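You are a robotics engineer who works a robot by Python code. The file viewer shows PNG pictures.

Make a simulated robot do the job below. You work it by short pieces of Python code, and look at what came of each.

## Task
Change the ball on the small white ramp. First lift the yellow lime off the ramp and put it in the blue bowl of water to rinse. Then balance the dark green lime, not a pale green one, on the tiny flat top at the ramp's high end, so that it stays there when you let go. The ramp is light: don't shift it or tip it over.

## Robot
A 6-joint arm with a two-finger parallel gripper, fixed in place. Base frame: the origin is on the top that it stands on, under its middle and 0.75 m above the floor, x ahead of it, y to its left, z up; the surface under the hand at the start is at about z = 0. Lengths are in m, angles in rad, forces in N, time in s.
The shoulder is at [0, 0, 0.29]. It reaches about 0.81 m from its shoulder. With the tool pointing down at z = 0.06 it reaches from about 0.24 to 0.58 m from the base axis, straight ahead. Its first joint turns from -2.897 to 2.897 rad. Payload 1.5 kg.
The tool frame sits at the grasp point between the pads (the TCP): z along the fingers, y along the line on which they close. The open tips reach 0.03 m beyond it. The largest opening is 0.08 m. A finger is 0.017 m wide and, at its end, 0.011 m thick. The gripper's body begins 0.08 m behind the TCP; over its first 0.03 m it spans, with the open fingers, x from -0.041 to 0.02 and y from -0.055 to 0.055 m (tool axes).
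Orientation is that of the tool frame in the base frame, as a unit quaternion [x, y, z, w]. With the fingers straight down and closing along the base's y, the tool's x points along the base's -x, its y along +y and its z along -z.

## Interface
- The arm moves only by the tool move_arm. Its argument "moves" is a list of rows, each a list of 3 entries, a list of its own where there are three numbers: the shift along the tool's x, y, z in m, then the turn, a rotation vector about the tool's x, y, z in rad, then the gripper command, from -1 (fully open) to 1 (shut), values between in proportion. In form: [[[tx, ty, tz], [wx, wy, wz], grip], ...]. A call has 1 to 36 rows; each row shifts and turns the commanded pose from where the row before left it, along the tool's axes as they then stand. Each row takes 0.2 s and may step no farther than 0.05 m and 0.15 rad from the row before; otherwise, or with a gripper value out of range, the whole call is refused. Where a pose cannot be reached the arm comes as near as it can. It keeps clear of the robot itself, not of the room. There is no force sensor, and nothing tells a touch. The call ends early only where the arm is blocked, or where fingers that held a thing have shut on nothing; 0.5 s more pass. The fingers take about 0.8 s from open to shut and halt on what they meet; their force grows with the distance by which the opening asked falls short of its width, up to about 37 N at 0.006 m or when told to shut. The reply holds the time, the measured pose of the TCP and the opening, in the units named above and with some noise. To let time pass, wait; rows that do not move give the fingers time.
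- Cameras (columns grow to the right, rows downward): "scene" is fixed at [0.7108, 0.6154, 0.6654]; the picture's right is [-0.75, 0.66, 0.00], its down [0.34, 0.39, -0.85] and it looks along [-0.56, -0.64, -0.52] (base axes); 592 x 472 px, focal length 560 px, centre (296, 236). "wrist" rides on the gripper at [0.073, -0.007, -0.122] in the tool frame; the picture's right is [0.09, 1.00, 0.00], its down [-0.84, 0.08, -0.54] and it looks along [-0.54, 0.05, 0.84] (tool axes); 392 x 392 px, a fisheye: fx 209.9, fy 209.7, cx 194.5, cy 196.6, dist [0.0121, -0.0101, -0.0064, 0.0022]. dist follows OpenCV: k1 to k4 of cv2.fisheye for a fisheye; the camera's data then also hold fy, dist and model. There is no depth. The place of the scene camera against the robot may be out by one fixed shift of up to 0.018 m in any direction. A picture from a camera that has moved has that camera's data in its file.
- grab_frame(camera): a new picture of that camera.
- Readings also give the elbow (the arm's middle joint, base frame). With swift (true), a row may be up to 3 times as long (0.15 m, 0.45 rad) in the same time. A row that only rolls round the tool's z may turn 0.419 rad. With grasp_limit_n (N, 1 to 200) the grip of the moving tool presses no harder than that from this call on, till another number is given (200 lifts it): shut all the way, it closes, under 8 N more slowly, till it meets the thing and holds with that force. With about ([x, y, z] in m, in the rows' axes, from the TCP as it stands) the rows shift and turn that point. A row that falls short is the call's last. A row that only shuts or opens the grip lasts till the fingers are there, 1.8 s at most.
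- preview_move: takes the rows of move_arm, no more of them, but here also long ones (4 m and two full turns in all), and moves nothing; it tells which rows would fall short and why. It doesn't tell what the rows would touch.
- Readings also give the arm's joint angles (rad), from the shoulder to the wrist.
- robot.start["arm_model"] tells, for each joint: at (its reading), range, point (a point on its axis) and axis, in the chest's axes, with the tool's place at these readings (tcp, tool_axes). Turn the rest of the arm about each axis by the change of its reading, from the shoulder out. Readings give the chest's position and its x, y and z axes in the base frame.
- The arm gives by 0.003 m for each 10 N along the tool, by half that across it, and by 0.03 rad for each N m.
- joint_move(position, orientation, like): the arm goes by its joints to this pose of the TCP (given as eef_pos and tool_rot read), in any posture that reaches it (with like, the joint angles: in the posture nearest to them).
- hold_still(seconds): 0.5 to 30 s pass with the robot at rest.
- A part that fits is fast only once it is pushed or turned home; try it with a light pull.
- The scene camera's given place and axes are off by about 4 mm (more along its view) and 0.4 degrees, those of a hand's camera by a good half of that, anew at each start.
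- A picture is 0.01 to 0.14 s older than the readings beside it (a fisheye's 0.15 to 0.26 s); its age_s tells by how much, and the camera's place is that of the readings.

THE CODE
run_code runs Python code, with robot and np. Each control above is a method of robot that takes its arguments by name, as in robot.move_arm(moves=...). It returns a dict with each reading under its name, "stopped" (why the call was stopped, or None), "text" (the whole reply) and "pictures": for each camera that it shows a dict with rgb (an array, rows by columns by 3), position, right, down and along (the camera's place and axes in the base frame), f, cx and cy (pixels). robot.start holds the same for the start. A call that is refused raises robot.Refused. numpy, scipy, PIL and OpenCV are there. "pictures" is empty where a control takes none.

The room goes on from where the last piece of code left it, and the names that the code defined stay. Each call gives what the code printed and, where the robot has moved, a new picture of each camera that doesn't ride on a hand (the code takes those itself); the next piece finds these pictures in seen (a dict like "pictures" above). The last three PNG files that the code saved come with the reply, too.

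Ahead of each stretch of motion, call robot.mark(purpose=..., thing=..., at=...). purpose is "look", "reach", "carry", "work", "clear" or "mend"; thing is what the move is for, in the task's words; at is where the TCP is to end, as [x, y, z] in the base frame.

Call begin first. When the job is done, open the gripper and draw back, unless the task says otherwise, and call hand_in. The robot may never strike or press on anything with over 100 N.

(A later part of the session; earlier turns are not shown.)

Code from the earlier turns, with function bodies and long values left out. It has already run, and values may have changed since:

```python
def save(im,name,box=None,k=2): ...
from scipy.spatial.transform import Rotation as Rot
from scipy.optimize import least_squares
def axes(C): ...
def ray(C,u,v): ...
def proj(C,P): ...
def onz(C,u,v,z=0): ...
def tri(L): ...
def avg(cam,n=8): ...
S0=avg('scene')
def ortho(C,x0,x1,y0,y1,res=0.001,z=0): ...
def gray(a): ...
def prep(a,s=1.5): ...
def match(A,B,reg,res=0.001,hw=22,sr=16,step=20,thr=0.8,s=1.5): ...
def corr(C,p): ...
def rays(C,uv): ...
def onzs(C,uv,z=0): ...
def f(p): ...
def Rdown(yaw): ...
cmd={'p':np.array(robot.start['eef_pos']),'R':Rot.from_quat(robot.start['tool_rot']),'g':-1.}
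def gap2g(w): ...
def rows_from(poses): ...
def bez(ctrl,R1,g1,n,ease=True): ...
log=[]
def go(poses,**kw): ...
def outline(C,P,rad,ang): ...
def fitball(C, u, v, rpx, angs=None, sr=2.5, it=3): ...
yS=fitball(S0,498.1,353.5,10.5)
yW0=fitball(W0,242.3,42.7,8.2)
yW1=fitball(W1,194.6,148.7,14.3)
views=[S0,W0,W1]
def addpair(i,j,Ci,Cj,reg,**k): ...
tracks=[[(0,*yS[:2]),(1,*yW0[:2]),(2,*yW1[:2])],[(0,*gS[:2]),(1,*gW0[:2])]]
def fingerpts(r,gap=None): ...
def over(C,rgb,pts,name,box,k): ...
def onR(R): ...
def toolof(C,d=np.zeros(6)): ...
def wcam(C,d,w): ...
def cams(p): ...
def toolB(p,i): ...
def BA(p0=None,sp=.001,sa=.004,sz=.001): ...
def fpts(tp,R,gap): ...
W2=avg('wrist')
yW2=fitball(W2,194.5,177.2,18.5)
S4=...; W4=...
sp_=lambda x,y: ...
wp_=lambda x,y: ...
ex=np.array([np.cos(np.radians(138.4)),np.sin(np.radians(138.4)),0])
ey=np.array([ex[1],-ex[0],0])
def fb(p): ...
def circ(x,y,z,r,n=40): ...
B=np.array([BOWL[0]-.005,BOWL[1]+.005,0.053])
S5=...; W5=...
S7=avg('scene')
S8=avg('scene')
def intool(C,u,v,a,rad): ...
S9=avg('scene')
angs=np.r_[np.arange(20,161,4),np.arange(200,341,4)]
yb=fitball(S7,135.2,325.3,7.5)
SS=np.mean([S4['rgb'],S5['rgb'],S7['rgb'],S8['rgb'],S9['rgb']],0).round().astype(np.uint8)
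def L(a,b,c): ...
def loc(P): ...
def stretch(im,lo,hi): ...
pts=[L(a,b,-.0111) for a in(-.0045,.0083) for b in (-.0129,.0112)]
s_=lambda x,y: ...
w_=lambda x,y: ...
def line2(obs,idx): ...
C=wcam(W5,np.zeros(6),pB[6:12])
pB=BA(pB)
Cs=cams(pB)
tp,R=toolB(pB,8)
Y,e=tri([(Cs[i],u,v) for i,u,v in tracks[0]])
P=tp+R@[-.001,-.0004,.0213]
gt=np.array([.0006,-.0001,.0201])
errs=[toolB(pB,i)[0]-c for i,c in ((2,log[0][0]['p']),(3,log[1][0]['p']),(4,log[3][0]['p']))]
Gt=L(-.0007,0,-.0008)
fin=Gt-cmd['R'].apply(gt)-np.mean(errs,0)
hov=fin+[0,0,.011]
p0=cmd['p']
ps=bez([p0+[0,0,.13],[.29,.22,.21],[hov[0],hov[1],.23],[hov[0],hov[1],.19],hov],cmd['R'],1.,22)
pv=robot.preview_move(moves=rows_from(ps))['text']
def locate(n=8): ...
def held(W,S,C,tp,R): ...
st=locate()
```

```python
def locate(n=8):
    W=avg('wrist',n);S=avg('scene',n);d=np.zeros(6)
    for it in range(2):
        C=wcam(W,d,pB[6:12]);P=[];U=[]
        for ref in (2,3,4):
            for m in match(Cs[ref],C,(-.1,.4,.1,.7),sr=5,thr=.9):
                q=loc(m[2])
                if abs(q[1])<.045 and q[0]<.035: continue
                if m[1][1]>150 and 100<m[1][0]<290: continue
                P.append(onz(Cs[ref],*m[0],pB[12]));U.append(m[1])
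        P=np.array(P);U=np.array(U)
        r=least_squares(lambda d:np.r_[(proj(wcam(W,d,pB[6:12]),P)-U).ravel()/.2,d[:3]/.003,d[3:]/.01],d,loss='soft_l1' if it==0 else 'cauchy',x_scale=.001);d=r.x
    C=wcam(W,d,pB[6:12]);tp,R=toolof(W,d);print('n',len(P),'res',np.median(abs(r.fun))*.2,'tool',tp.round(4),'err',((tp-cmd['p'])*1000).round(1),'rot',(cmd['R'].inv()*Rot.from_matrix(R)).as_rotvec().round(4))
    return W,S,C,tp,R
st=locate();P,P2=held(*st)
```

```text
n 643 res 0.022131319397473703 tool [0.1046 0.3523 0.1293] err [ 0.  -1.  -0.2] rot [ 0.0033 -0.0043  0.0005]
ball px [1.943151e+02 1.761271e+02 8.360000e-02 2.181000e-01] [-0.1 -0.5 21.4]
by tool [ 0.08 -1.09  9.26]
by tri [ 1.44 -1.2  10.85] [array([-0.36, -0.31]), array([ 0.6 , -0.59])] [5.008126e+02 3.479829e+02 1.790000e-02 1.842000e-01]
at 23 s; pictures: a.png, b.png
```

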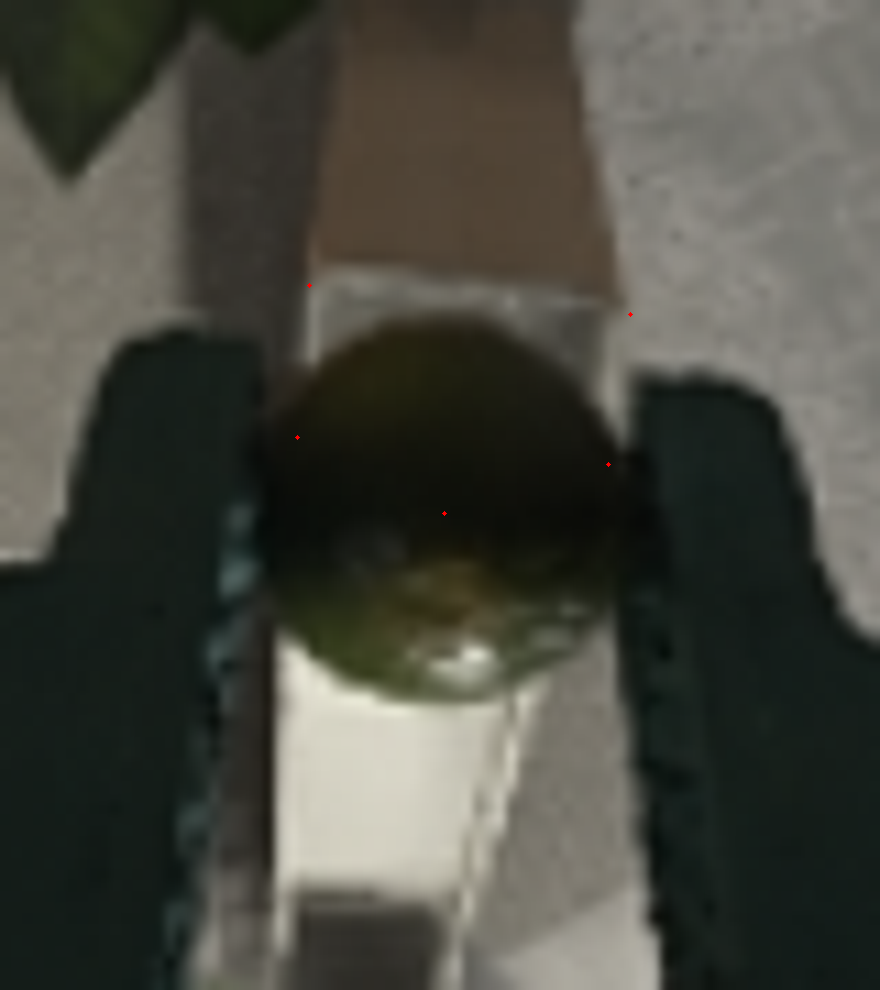

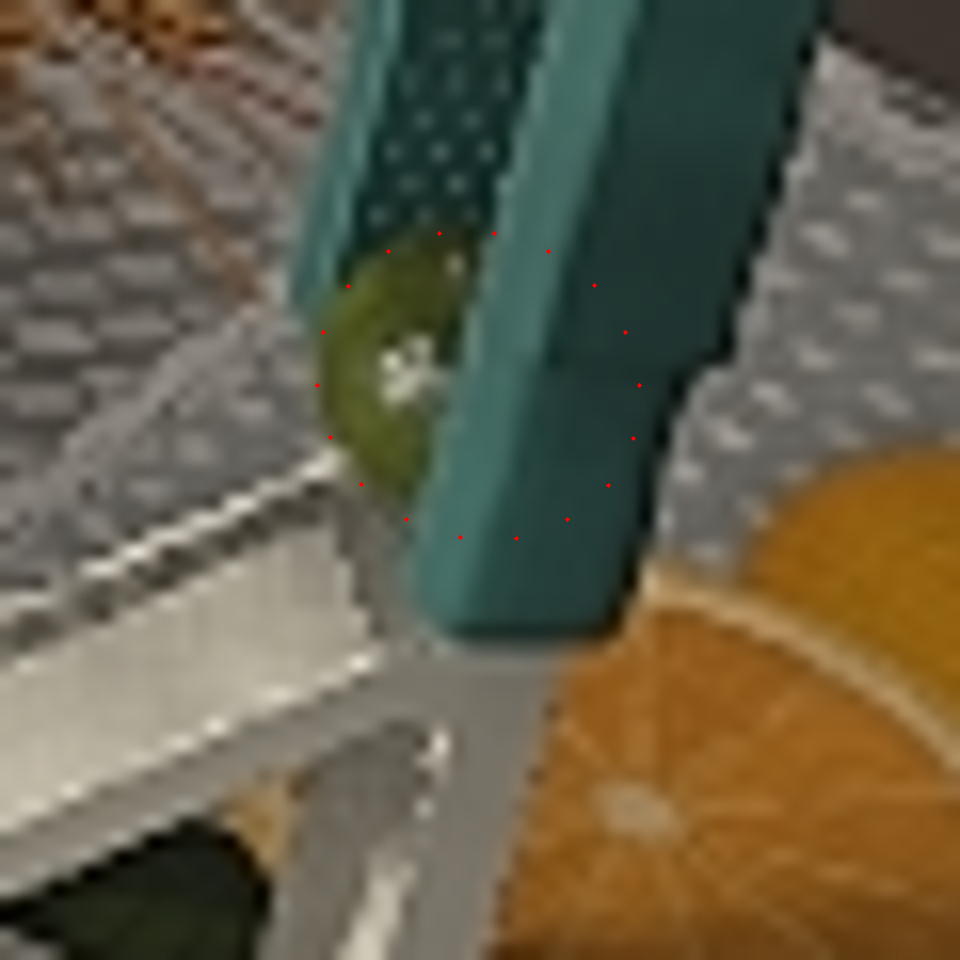

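```python
tgt=cmd['p']-.0007*ex+.0011*ey+np.array([0,0,-.008])
robot.mark(purpose='carry',thing='dark green lime',at=tgt.tolist())
r11=go(bez([tgt+[0,0,.004],tgt],cmd['R'],1.,4))
st=locate();P,P2=held(*st)
```

```text
clock: 23.9
eef_pos: [0.1043, 0.3529, 0.1214]
tool_rot: [0.355, 0.935, -0.002, 0.0]
finger_gap: 0.0257
joint angles: [-1.285, 0.482, 0.0, 1.962, -0.215, 0.817, 1.799]
elbow: [0.045, 0.1589, 0.5414]
joints allow a turn about the tool's z of: [1.222, -4.712]
chest position: [-0.0011, 0.0, 0.2906]
chest axes: [[1.0, 0.0, 0.0], [0.0, 1.0, 0.0], [0.0, 0.0, 1.0]] None 
cmd [0.1058 0.3537 0.1216] [ 0.3551  0.9348 -0.      0.    ]
n 653 res 0.021699243695266546 tool [0.1062 0.3524 0.1224] err [ 0.4 -1.3  0.8] rot [ 0.0028 -0.0026  0.001 ]
ball px [1.948025e+02 1.760811e+02 8.400000e-02 2.631000e-01] [ 0.4 -0.1 20.6]
by tool [-1.09  0.02  2.3 ]
by tri [-1.39 -0.17  1.96] [array([0.13, 0.11]), array([-0.21,  0.21])] [4.973940e+02 3.526016e+02 1.530000e-02 2.776000e-01]
at 24 s; pictures: scene, a.png, b.png
```

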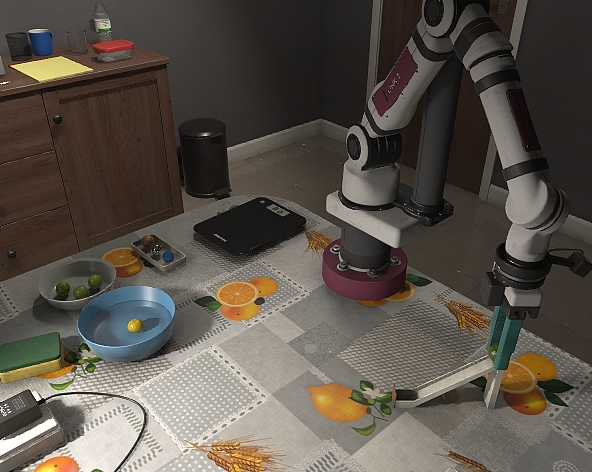

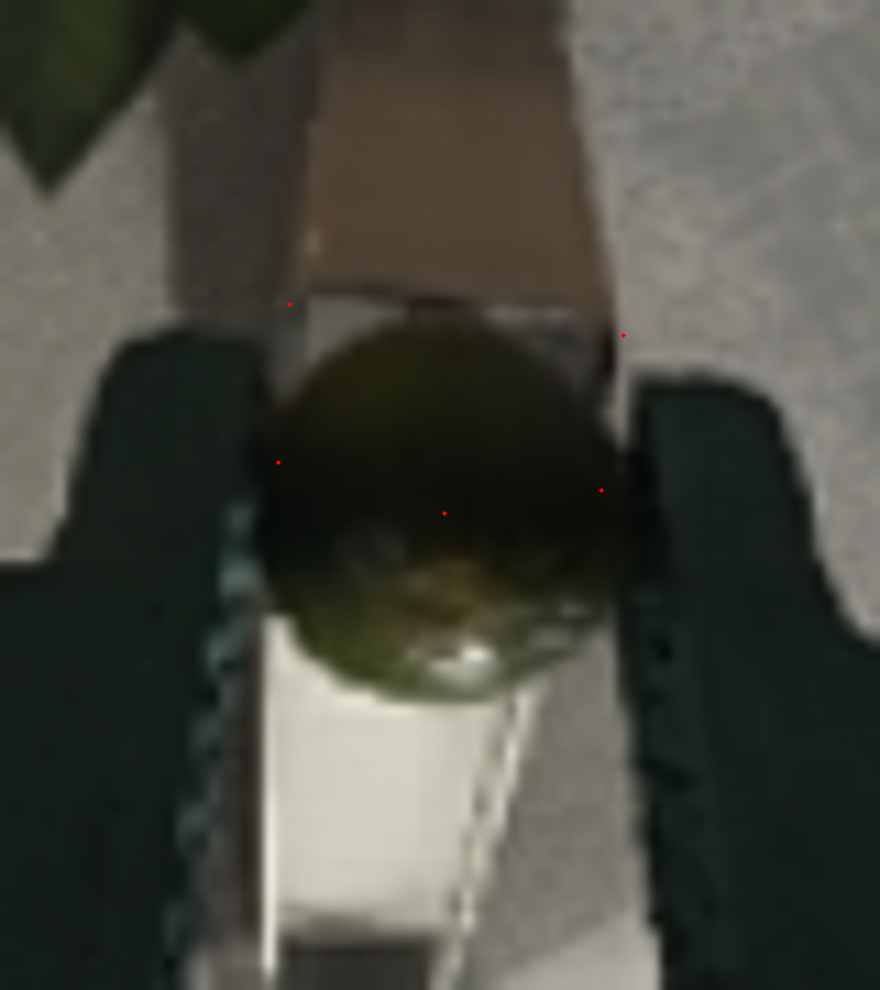

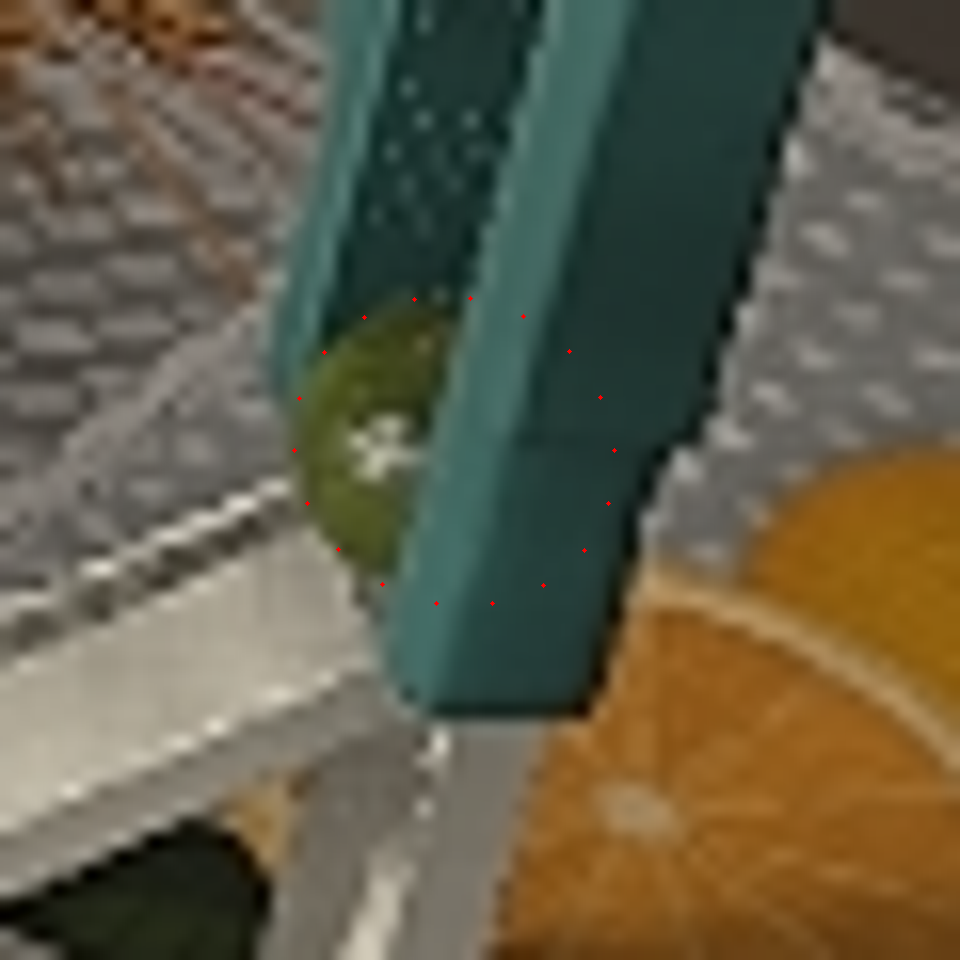

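```python
st11=st
tgt=cmd['p']+.0006*ex+np.array([0,0,-.0021])
robot.mark(purpose='carry',thing='dark green lime',at=tgt.tolist())
r12=go(bez([tgt],cmd['R'],1.,3))
st=locate();P,P2=held(*st)
```

```text
clock: 24.7
eef_pos: [0.1044, 0.3536, 0.1191]
tool_rot: [0.355, 0.935, -0.002, 0.0]
finger_gap: 0.0257
joint angles: [-1.285, 0.489, 0.0, 1.962, -0.211, 0.808, 1.801]
elbow: [0.0447, 0.1601, 0.5368]
joints allow a turn about the tool's z of: [1.222, -4.712]
chest position: [-0.0011, 0.0, 0.2906]
chest axes: [[1.0, 0.0, 0.0], [0.0, 1.0, 0.0], [0.0, 0.0, 1.0]] None 
cmd [0.1053 0.3541 0.1195] [ 0.3551  0.9348 -0.      0.    ]
n 644 res 0.023341475036360748 tool [0.106  0.353  0.1193] err [ 0.6 -1.1 -0.2] rot [ 0.002  -0.0027  0.0005]
ball px [1.944340e+02 1.759961e+02 8.410000e-02 3.077000e-01] [ 0.5 -0.4 20.5]
by tool [-0.54  0.32 -0.81]
by tri [-0.12 -0.16 -0.01] [array([0.08, 0.07]), array([-0.13,  0.13])] [4.980562e+02 3.536502e+02 1.650000e-02 2.494000e-01]
at 25 s; pictures: scene, a.png, b.png
```

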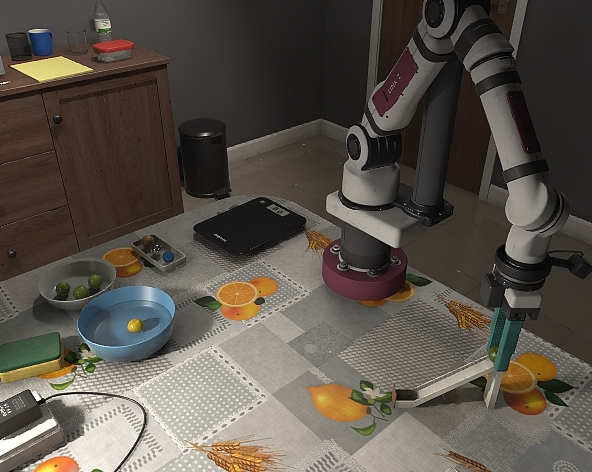

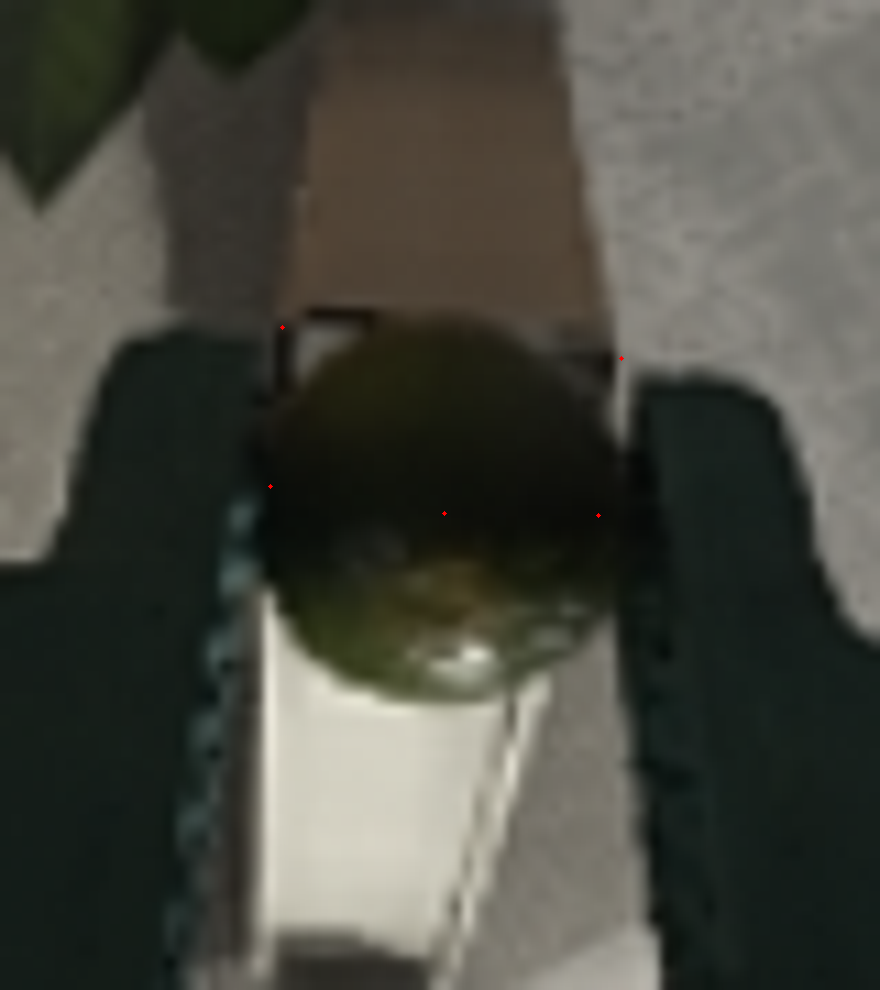

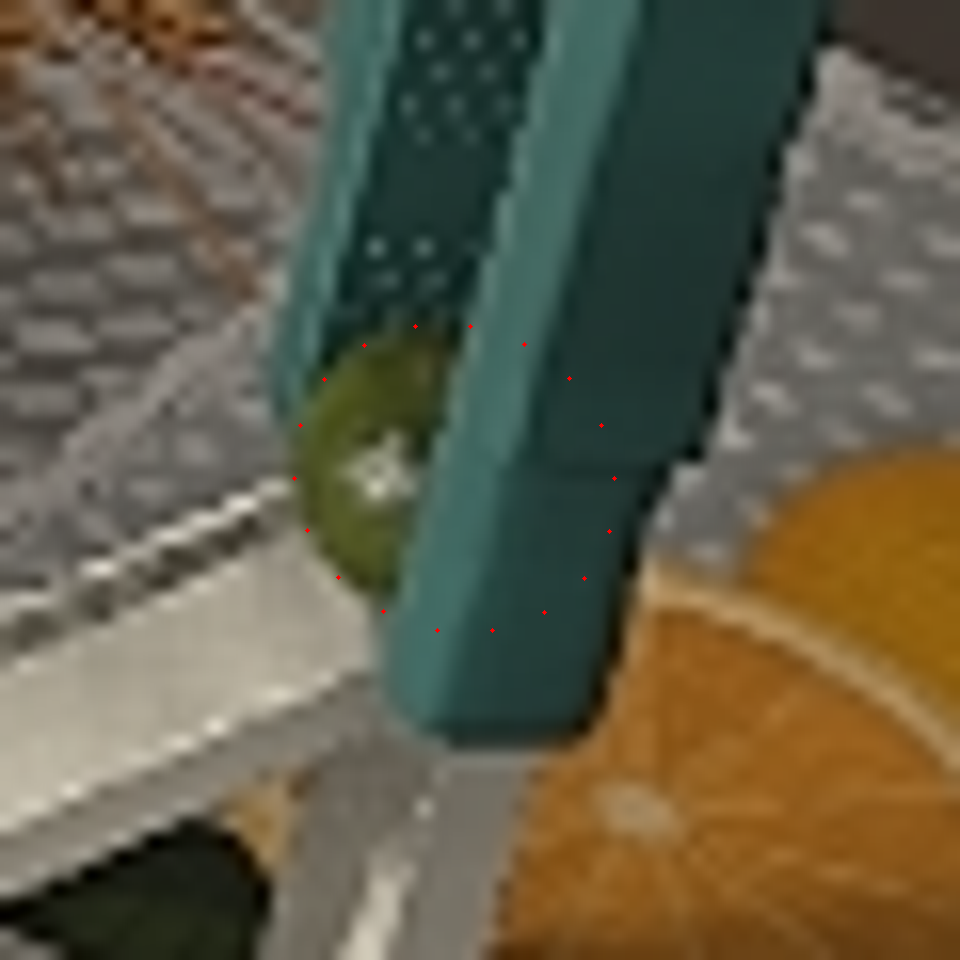

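```python
robot.mark(purpose='clear',thing='dark green lime',at=cmd['p'].tolist())
r13=go([(cmd['p'],cmd['R'],gap2g(w)) for w in (.0295,.034,.046)])
st=locate();W,S,C,tp,R=st
b=fitball(W,194.6,176,17.6);print(b,loc(onz(C,*b[:2],Y[2]-.0008))*1000)
save(W['rgb'],'a.png',(145,130,245,220),10);save(S['rgb'],'b.png',(470,325,530,385),16)
```

```text
clock: 25.9
eef_pos: [0.1044, 0.3535, 0.119]
tool_rot: [0.355, 0.935, -0.002, 0.0]
finger_gap: 0.0454
joint angles: [-1.285, 0.489, 0.0, 1.962, -0.211, 0.808, 1.801]
elbow: [0.0447, 0.1601, 0.5368]
joints allow a turn about the tool's z of: [1.222, -4.712]
chest position: [-0.0011, 0.0, 0.2906]
chest axes: [[1.0, 0.0, 0.0], [0.0, 1.0, 0.0], [0.0, 0.0, 1.0]] None 
cmd [0.1053 0.3541 0.1195] [ 0.3551  0.9348 -0.      0.    ]
n 645 res 0.02377939551216457 tool [0.1059 0.3529 0.1183] err [ 0.6 -1.2 -1.2] rot [ 0.0023 -0.0028  0.0007]
(np.float64(194.6883912952242), np.float64(176.48261719377172), np.float64(0.08442430164277231), np.float64(0.21909492902446975)) [-0.3293289   0.05752921 -0.8       ]
at 26 s; pictures: scene, a.png, b.png
```

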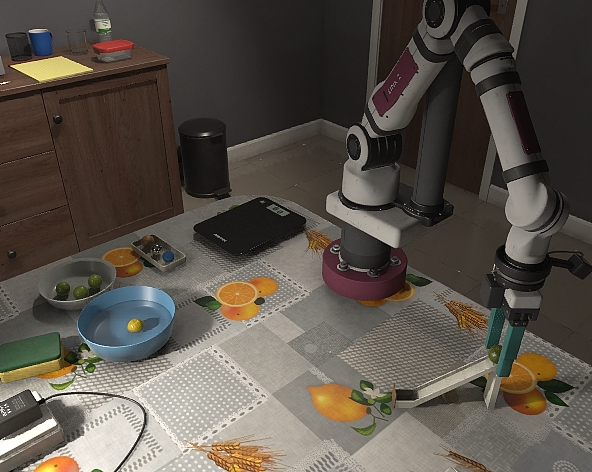

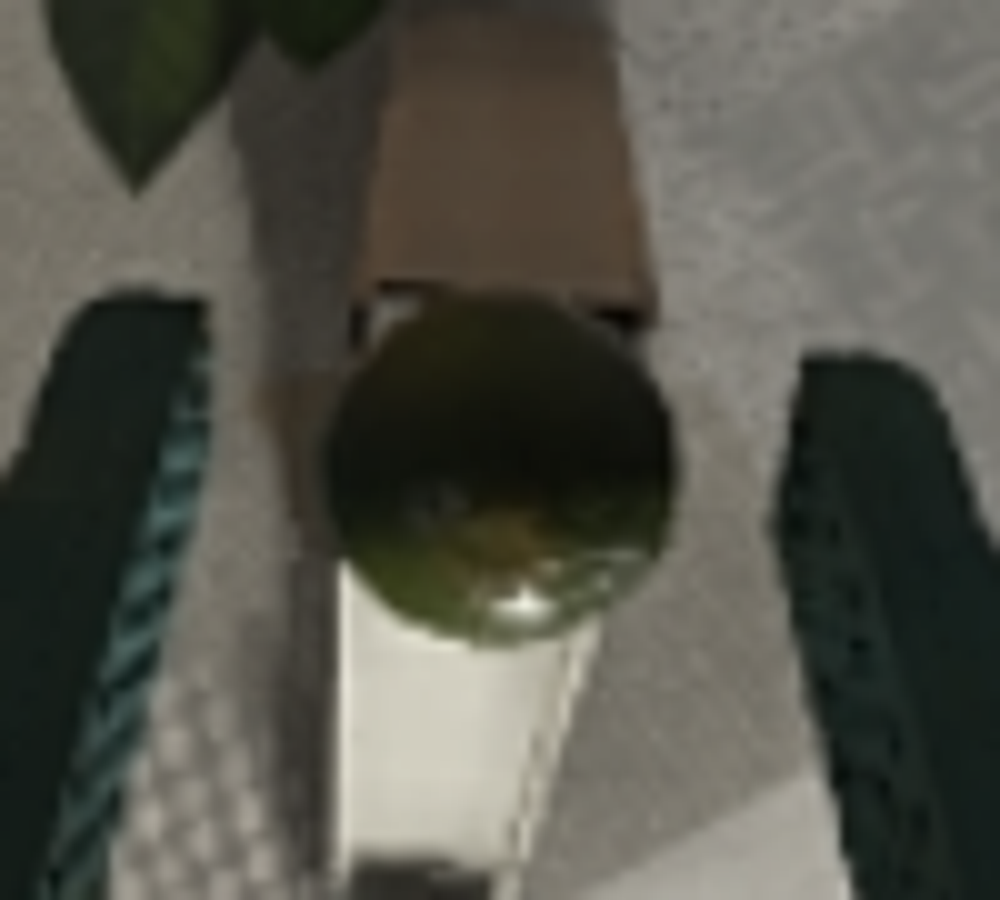

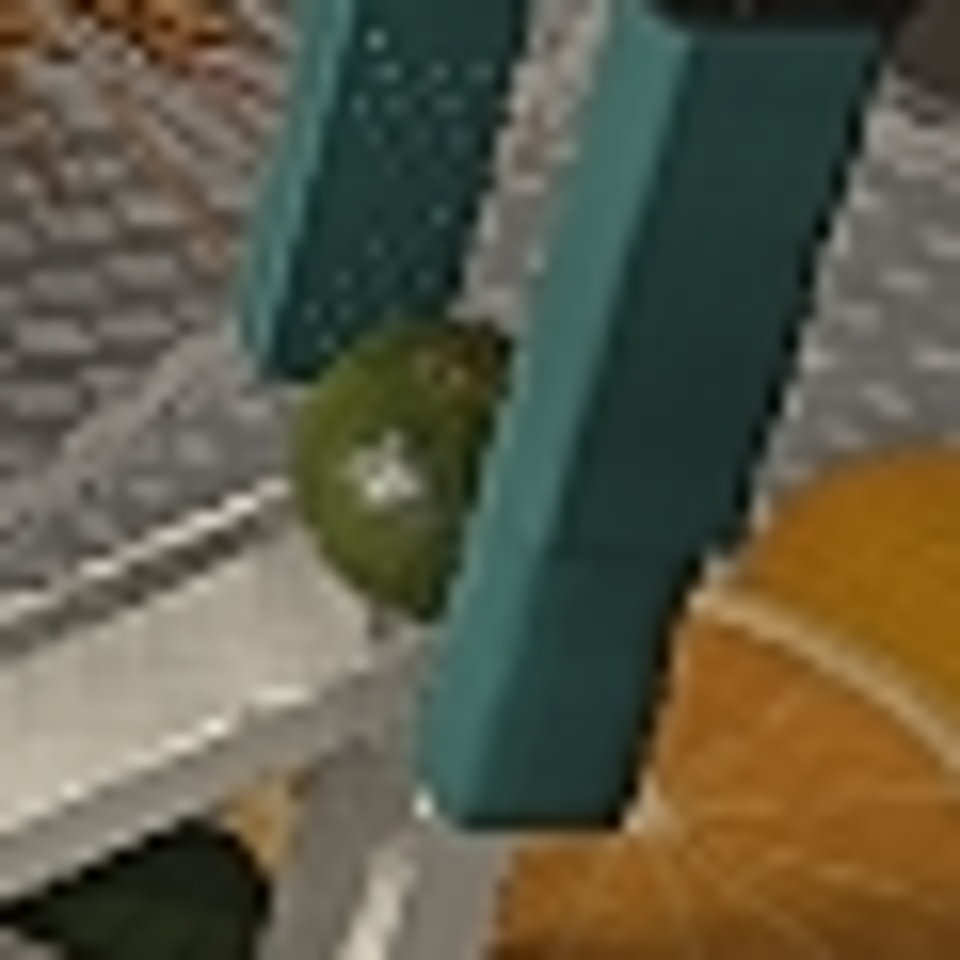

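```python
up=cmd['p']+[0,0,.14]
robot.mark(purpose='clear',thing='dark green lime',at=up.tolist())
r14=go(bez([up],cmd['R'],-1.,8))
Sa=avg('scene');Wa=avg('wrist');u,v=proj(wcam(Wa,np.zeros(6),pB[6:12]),Gt)
print(fitball(Sa,497.5,354,10),fitball(Wa,u,v,9.8))
robot.hold_still(seconds=2)
Sb=avg('scene');Wb=avg('wrist');print(fitball(Sb,497.5,354,10),fitball(Wb,u,v,9.8))
save(Sb['rgb'],'a.png',(380,320,540,430),7)
save(np.clip(abs(Sb['rgb'].astype(int)-S0['rgb'])*3,0,255).astype(np.uint8),'b.png',k=2)
save(Wb['rgb'],'c.png',k=2)
```

```text
clock: 28.0
eef_pos: [0.1022, 0.353, 0.2583]
tool_rot: [0.355, 0.935, 0.001, -0.002]
finger_gap: 0.0776
joint angles: [-1.285, 0.237, 0.0, 1.766, -0.374, 1.337, 1.634]
elbow: [0.028, 0.0978, 0.5734]
joints allow a turn about the tool's z of: [1.222, -4.538]
chest position: [-0.0011, 0.0, 0.2906]
chest axes: [[1.0, 0.0, 0.0], [0.0, 1.0, 0.0], [0.0, 0.0, 1.0]] None 
cmd [0.1053 0.3541 0.2595] [ 0.3551  0.9348 -0.      0.    ]
(np.float64(497.5959767111345), np.float64(354.2011267278565), np.float64(0.015547545301319795), np.float64(0.11673682059797322)) (np.float64(193.97380031387002), np.float64(130.23396898137204), np.float64(0.04619558722424985), np.float64(0.12248923720472456))
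(np.float64(497.5969982245799), np.float64(354.2007649353263), np.float64(0.015548663608200623), np.float64(0.11625874224922897)) (np.float64(194.35199290940088), np.float64(130.36492993994773), np.float64(0.04631825552683503), np.float64(0.19743851323632422))
at 30 s; pictures: scene, a.png, b.png, c.png
```

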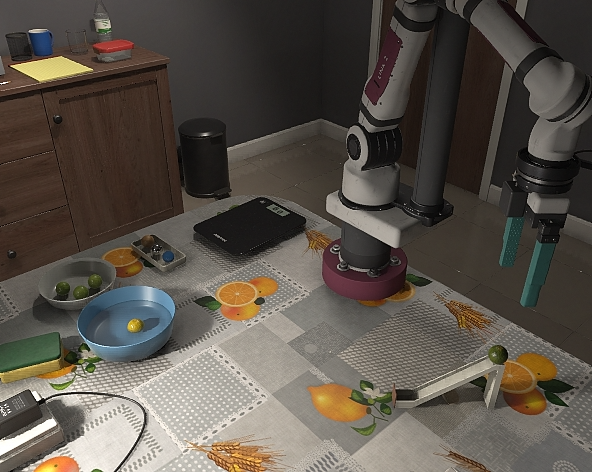

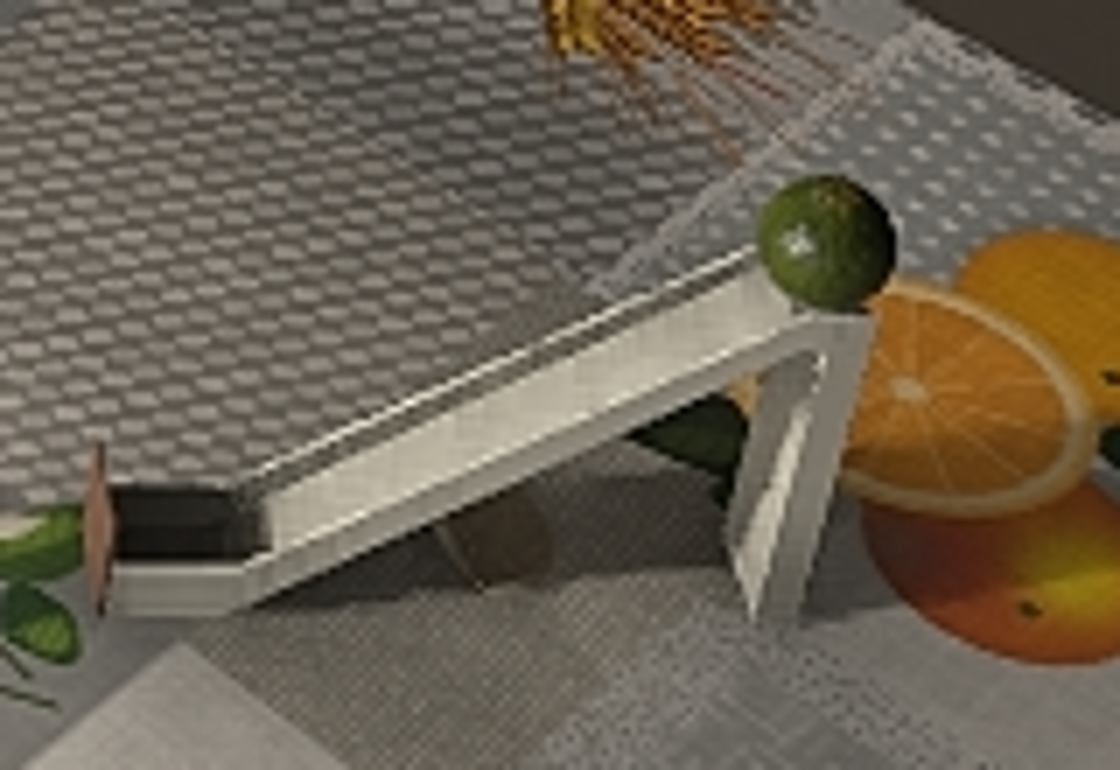

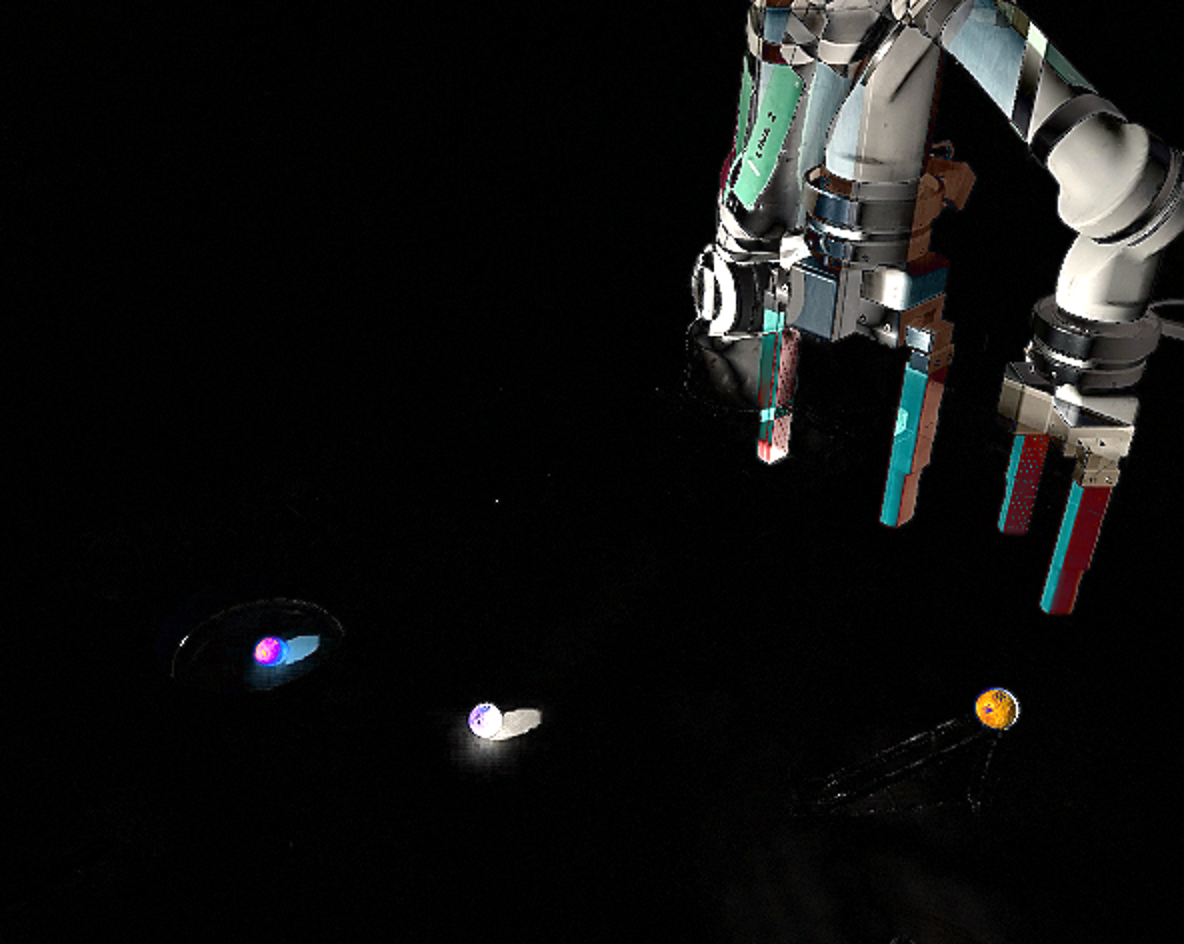

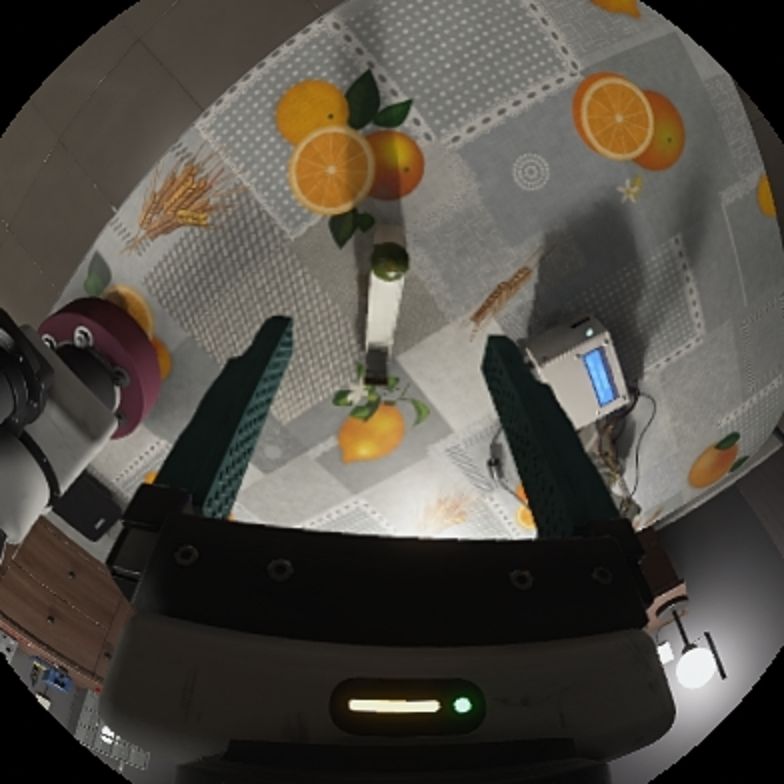

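Request:
hand_in()

```text
Handed in.
```

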